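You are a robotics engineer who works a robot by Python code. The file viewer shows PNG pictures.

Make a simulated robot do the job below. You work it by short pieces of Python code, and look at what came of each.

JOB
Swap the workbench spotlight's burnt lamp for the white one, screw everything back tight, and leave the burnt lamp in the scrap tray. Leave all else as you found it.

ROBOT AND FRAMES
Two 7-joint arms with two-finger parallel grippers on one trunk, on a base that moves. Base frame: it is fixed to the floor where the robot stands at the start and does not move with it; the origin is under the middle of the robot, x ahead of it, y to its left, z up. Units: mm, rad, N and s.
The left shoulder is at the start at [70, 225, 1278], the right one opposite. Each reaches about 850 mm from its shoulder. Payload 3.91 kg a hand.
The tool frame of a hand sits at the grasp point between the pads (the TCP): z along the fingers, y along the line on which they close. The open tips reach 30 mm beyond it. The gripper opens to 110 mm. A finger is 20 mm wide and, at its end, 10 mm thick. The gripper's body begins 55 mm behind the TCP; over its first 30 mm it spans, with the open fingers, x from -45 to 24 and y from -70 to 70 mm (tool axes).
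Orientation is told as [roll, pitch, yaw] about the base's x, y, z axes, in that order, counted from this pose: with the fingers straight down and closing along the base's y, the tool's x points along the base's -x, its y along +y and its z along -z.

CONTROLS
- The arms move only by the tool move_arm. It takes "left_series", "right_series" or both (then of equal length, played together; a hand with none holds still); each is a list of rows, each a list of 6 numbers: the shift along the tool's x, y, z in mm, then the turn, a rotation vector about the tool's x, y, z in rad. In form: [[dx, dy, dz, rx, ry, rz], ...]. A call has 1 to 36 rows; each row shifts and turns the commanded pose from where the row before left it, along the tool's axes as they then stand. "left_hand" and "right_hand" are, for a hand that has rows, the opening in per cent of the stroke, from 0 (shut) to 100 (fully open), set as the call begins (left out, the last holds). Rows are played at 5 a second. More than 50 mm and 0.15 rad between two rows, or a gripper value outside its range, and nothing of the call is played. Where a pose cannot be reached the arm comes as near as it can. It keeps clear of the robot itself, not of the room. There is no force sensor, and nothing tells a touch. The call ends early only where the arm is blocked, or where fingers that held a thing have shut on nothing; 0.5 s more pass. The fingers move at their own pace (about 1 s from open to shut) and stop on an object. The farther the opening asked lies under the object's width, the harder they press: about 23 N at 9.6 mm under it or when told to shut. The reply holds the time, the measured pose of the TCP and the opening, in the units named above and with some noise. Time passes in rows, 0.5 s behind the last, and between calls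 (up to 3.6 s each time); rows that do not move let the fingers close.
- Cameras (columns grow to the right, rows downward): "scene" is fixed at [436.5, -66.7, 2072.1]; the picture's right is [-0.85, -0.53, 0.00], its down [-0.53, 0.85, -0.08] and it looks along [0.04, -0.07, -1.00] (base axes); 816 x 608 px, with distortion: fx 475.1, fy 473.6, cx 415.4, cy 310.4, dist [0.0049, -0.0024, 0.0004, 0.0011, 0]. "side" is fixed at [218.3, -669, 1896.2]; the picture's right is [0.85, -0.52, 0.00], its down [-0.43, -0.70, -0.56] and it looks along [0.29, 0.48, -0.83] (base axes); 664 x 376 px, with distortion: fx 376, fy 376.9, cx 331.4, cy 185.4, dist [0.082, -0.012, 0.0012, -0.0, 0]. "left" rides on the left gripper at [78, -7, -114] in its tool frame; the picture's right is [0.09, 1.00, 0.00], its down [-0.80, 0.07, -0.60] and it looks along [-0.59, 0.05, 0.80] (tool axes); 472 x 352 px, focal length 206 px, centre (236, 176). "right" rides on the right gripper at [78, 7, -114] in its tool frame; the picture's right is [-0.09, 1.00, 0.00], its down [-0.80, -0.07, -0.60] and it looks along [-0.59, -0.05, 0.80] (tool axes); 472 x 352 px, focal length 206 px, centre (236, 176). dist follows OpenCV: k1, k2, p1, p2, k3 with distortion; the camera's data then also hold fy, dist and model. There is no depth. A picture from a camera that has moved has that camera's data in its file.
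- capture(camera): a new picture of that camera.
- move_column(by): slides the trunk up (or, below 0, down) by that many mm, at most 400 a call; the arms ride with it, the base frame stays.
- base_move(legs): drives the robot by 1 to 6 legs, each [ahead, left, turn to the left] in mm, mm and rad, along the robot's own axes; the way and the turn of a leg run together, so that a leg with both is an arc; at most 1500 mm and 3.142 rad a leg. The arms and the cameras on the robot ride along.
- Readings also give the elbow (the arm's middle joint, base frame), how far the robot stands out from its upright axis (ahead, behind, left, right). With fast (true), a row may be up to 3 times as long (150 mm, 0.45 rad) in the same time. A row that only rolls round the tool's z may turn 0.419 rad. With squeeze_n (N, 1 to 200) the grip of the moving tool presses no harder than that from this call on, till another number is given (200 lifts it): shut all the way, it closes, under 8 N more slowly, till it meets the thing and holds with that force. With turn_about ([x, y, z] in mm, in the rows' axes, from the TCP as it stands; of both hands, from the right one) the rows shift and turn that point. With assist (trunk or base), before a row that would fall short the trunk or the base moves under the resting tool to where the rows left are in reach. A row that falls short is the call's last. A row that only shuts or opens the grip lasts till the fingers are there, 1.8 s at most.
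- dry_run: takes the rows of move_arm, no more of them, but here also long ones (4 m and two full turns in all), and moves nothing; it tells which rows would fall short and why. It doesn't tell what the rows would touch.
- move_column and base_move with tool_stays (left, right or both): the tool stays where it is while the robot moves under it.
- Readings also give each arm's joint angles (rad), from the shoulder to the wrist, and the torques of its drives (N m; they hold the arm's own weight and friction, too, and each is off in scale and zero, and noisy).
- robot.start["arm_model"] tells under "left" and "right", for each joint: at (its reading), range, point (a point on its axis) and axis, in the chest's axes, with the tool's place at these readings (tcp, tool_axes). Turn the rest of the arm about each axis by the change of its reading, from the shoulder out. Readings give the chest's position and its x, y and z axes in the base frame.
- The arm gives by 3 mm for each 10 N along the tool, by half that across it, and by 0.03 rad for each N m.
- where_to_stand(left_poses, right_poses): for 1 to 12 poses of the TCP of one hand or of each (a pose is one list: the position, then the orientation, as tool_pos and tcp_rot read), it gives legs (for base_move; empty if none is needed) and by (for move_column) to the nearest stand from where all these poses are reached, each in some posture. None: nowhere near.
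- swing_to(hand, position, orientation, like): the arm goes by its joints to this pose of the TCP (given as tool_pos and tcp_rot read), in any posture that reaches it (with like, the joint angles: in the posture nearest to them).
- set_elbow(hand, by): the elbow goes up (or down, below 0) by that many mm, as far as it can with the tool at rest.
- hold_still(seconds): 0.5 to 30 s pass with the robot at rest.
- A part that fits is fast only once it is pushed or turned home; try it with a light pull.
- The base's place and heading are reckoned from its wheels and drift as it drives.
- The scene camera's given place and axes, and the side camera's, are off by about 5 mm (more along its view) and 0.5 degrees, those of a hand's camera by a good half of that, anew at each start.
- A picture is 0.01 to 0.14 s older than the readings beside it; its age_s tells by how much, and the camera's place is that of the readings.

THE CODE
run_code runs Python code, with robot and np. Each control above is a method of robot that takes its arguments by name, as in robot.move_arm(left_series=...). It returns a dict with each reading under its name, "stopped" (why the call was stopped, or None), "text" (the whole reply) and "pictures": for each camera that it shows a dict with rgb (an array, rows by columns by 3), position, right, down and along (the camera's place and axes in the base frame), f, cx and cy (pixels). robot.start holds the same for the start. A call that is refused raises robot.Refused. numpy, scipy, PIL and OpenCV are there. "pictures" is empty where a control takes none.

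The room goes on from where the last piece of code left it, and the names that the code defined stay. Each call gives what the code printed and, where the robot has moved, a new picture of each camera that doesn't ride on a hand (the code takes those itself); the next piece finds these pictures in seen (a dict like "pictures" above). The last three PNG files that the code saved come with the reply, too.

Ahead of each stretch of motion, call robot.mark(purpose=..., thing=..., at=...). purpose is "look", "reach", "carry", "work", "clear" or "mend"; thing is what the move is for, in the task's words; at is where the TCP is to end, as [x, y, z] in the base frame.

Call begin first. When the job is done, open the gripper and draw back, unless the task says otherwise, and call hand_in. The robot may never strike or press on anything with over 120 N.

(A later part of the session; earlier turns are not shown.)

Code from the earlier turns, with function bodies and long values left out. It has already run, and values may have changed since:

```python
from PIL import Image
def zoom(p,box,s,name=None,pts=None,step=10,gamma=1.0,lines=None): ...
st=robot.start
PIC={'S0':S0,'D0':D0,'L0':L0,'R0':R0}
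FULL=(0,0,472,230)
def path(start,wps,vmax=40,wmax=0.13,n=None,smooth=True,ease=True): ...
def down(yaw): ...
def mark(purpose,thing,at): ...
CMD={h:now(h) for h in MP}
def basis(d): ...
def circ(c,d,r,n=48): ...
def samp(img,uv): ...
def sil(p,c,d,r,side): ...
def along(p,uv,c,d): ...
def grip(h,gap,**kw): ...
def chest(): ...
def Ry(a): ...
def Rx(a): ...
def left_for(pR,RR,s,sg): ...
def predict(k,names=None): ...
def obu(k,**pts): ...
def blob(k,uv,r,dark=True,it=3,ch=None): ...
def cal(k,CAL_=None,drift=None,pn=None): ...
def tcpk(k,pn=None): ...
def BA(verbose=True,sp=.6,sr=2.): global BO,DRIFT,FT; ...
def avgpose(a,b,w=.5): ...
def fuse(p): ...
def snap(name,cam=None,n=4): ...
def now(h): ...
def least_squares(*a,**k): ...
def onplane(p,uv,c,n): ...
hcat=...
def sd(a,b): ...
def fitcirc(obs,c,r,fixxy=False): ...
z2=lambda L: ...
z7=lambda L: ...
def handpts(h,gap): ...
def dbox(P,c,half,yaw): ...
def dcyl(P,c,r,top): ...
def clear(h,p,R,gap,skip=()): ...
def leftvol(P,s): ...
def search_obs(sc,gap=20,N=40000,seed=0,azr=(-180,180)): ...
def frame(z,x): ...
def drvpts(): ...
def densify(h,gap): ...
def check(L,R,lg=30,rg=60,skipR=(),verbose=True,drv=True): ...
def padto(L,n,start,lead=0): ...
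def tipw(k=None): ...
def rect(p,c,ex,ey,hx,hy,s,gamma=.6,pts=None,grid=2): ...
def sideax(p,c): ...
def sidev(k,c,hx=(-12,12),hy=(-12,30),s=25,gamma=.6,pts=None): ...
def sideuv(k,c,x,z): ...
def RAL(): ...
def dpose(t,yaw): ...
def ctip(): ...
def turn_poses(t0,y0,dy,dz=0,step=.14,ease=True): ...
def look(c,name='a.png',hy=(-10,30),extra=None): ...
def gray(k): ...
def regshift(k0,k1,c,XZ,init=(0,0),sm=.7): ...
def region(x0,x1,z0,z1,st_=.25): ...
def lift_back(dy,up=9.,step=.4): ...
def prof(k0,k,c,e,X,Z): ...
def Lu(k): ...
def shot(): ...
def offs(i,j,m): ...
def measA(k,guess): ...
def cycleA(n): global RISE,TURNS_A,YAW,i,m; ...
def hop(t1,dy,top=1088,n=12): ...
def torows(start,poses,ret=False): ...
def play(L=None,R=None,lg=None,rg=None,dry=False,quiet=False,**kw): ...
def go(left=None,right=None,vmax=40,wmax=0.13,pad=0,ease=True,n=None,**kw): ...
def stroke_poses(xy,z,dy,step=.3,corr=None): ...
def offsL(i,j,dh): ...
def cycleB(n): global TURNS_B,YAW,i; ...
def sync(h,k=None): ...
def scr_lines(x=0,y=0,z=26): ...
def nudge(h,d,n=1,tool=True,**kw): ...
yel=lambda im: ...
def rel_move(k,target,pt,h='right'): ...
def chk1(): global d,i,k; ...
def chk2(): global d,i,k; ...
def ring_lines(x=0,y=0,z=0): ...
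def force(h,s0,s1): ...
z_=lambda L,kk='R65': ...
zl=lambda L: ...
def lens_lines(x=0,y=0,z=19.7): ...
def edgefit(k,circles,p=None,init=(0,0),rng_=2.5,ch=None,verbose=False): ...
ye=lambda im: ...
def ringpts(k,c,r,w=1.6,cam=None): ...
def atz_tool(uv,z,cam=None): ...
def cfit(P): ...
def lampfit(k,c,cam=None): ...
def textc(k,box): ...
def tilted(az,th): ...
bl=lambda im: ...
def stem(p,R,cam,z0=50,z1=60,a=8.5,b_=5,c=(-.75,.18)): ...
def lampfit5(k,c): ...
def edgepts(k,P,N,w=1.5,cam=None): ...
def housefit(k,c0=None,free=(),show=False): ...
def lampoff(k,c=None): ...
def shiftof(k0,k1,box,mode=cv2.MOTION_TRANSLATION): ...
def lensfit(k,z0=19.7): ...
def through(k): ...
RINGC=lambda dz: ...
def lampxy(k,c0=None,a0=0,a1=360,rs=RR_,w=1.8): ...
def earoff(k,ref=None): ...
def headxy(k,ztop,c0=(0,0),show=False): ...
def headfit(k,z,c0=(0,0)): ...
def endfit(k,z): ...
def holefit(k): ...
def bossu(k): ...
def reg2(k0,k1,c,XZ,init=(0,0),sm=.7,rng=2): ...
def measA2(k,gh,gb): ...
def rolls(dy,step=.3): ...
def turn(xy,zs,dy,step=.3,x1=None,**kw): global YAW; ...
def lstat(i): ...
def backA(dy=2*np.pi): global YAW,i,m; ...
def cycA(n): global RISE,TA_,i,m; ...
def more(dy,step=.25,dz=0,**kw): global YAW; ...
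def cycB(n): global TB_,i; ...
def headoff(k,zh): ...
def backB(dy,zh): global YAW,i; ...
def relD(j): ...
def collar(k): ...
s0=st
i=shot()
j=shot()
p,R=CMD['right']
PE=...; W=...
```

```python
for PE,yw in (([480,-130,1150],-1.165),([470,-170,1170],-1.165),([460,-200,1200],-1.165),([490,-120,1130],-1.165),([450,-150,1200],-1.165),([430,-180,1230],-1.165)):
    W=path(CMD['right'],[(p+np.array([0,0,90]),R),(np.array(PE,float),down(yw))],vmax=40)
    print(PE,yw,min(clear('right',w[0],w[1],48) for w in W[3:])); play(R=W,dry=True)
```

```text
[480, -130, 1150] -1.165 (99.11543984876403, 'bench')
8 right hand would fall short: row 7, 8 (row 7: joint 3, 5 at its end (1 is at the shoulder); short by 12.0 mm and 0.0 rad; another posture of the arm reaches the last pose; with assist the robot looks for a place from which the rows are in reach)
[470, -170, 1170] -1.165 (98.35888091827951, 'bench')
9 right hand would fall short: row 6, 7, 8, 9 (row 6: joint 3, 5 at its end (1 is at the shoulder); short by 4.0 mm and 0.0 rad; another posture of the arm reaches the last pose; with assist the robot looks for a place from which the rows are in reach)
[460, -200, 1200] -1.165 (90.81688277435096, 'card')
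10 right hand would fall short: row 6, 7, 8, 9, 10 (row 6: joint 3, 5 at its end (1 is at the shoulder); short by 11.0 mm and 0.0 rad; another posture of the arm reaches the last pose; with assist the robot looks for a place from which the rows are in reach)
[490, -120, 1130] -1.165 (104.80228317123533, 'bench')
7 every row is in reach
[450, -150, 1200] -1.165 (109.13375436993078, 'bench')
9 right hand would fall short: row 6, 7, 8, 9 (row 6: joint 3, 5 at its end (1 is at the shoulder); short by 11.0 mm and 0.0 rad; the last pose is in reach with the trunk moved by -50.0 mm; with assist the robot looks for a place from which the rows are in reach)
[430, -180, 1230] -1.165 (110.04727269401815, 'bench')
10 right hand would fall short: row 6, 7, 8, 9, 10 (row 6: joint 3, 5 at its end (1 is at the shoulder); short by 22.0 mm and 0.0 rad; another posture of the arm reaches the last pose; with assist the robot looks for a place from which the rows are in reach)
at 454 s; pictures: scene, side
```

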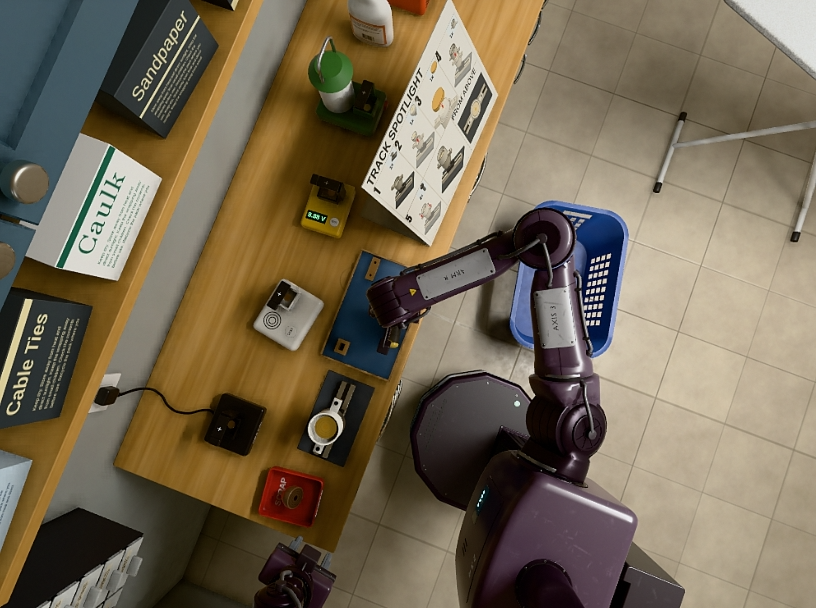

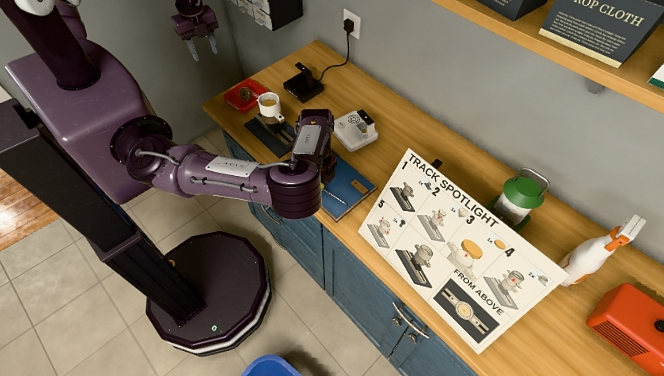

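```python
PE=np.array([495,-115,1130.])
W=path(CMD['right'],[(p+np.array([0,0,90]),R),(PE,R)],vmax=40)
if play(R=W,dry=True):
    mark('clear','screwdriver',PE)
    play(R=W)
    i=shot(); snap('S125',n=6); snap('D125',n=6)
    hcat([zoom(PIC[f'R{i}'],FULL,2,step=50,gamma=.8),zoom(PIC[f'L{i}'],FULL,2,step=50,gamma=.8)],'a.png')
    hcat([zoom(PIC['S0'],(180,160,460,560),3,step=50,gamma=.8),zoom(PIC['S125'],(180,160,460,560),3,step=50,gamma=.8)],'b.png')
    hcat([zoom(PIC['D0'],(200,40,420,240),4,step=50,gamma=.8),zoom(PIC['D125'],(200,40,420,240),4,step=50,gamma=.8)],'c.png')
```

```text
7 every row is in reach
t 455.8 stopped None chest [56.0, 122.8, 1276.3]
right [494.2, -116.5, 1127.9] [0.0, 0.007, -1.161] gap 48.2 q [2.73, 1.101, -2.515, 2.136, -1.463, 0.452, -2.525] tq [10.31, -7.76, 7.34, -3.18, 0.0, 0.31, -0.03]
   right cam-derived [ 493.61 -117.09 1128.24] [ 0.     0.007 -1.162] err [-1.4  -2.06 -1.8 ] [5.9 2.3 3.7] mrad
at 456 s; pictures: scene, side, a.png, b.png, c.png
```

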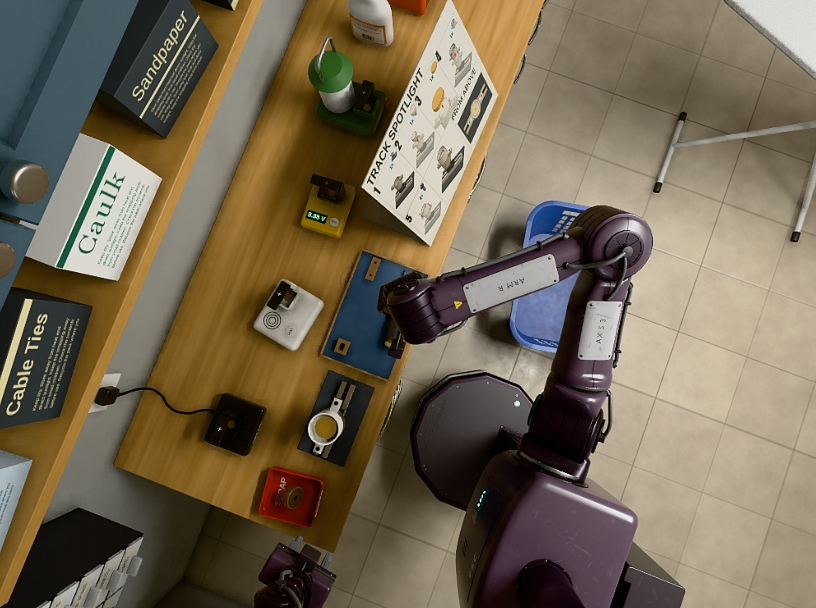

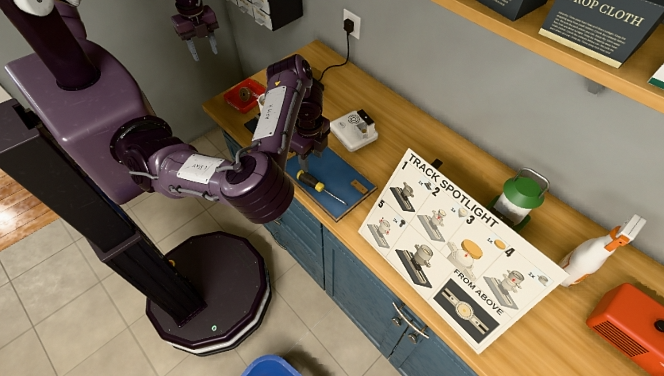

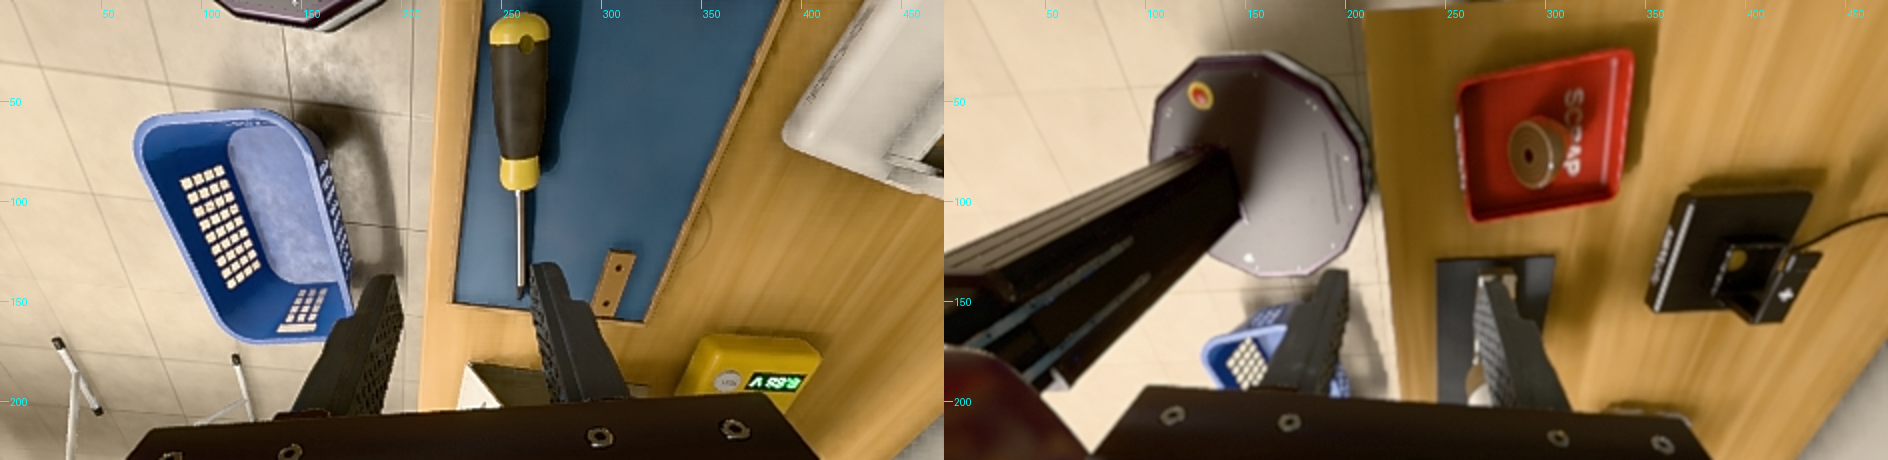

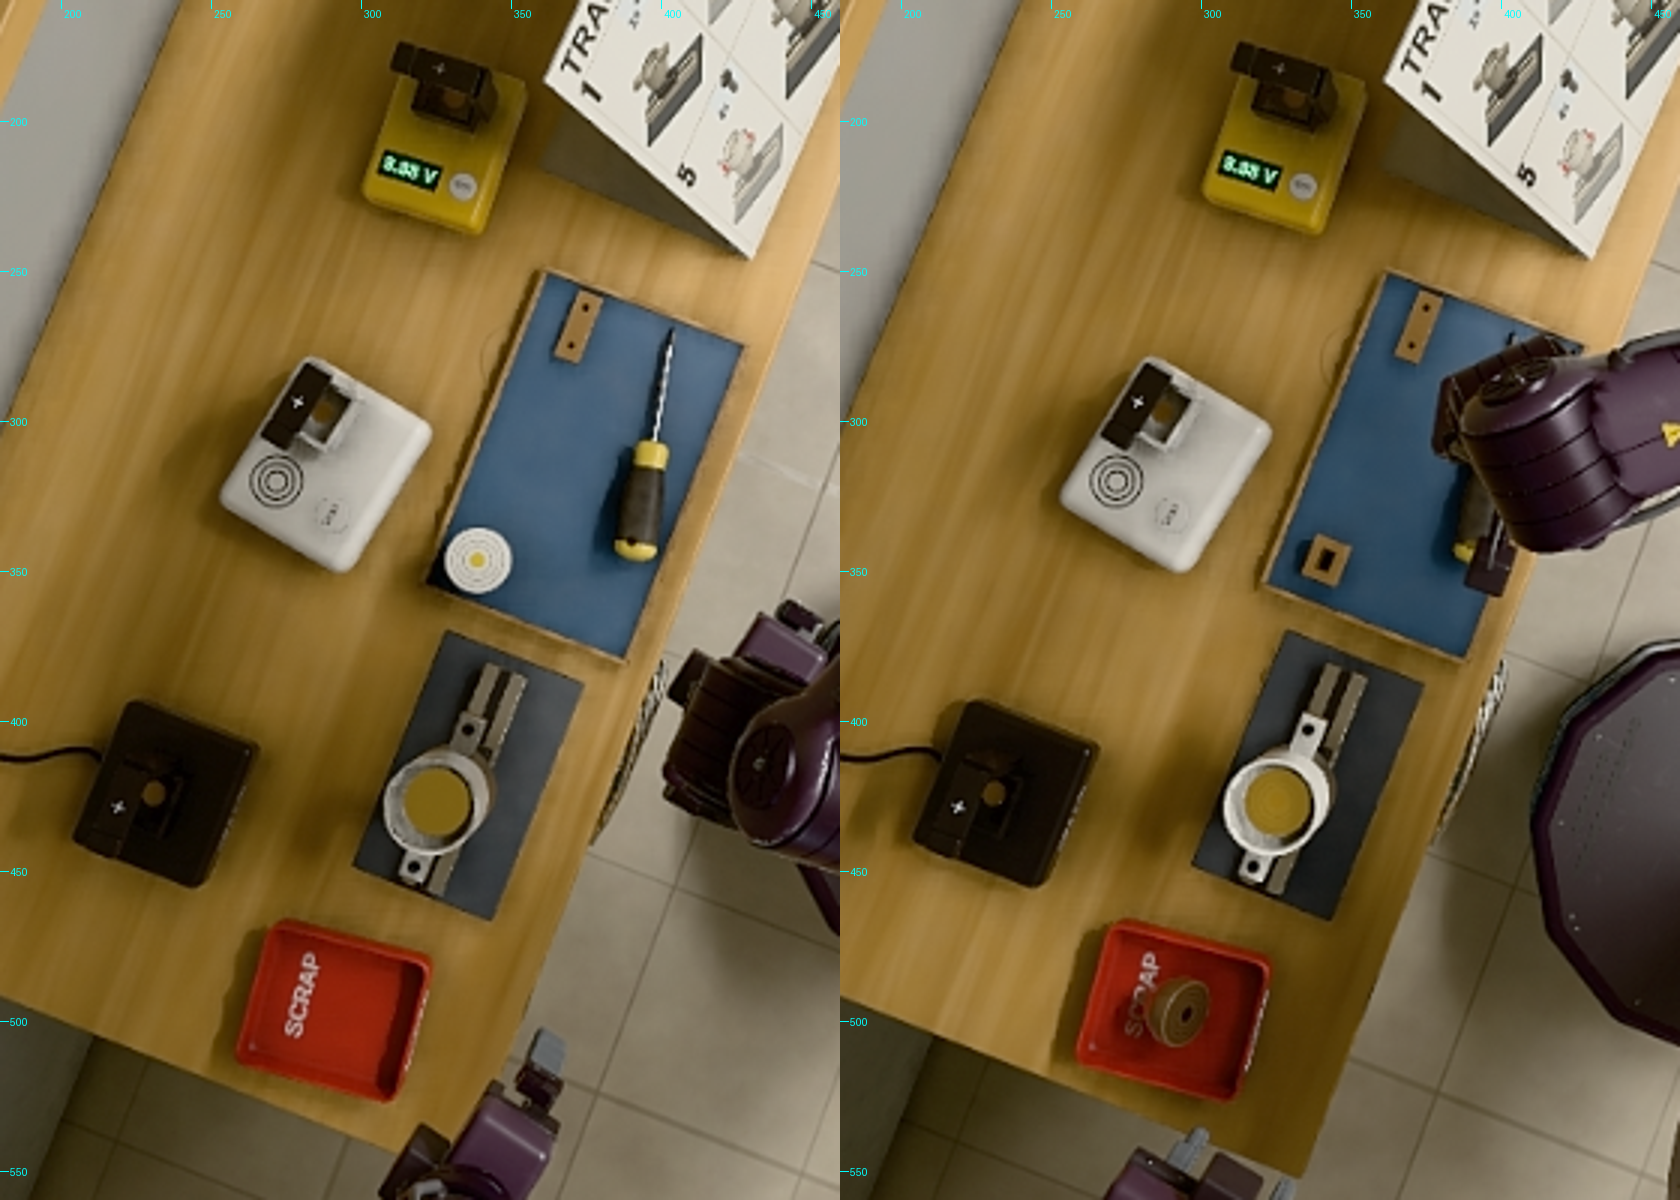

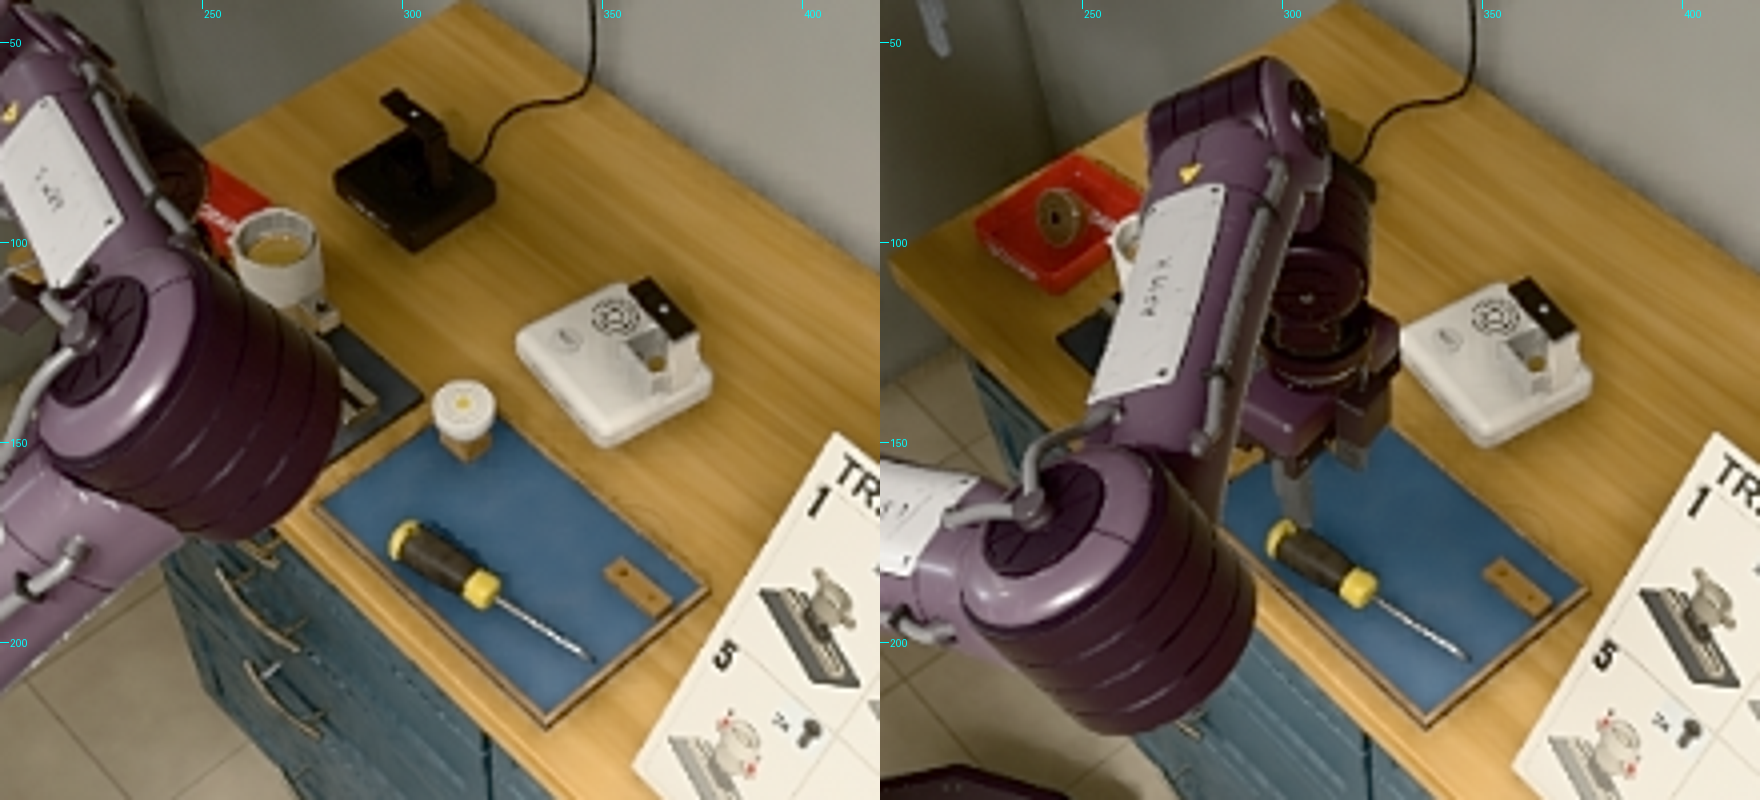

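```python
hcat([Image.fromarray(PIC['S0']['rgb']),Image.fromarray(PIC['S125']['rgb'])],'a.png')
hcat([Image.fromarray(PIC['D0']['rgb']),Image.fromarray(PIC['D125']['rgb'])],'b.png')
hcat([zoom(PIC['S0'],(295,380,365,470),11,step=20,gamma=.8),zoom(PIC['S125'],(295,380,365,470),11,step=20,gamma=.8)],'c.png')
```

```text
at 456 s; pictures: a.png, b.png, c.png
```

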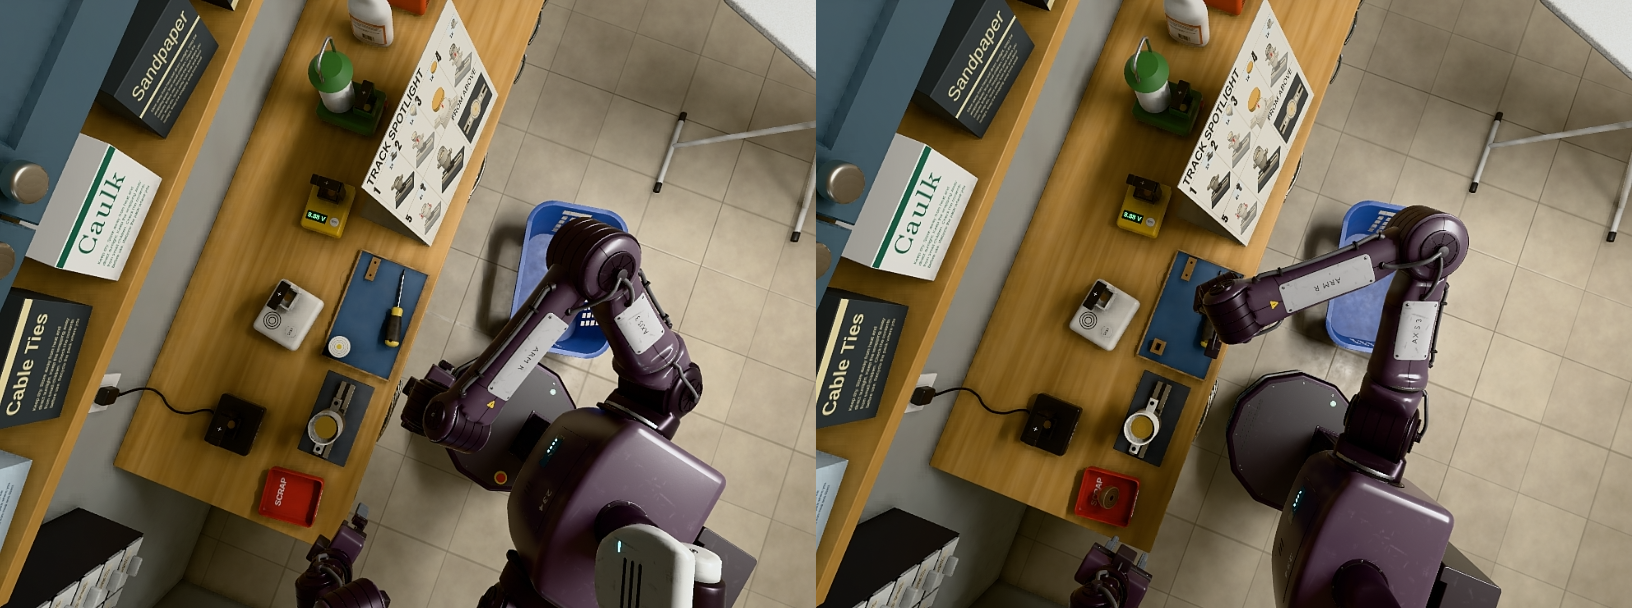

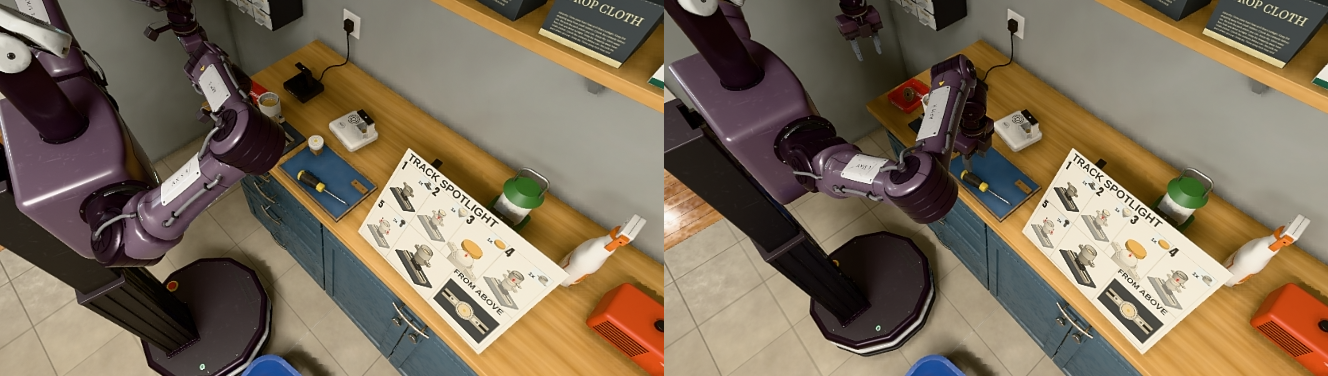

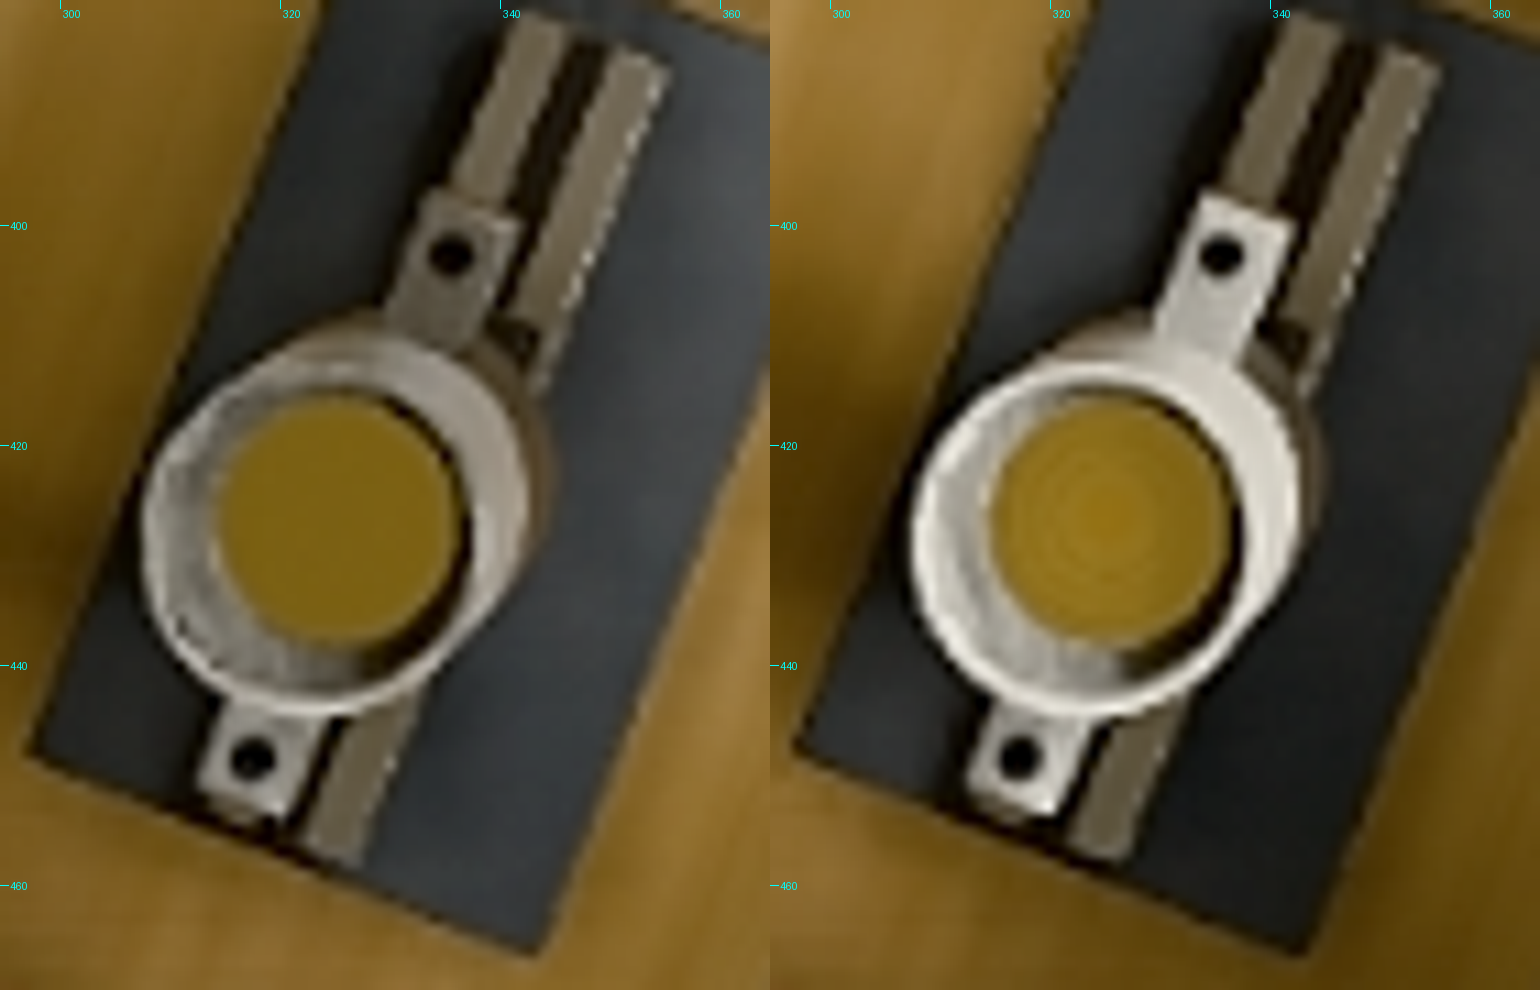

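Request:
hand_in()

```text
Handed in.
```

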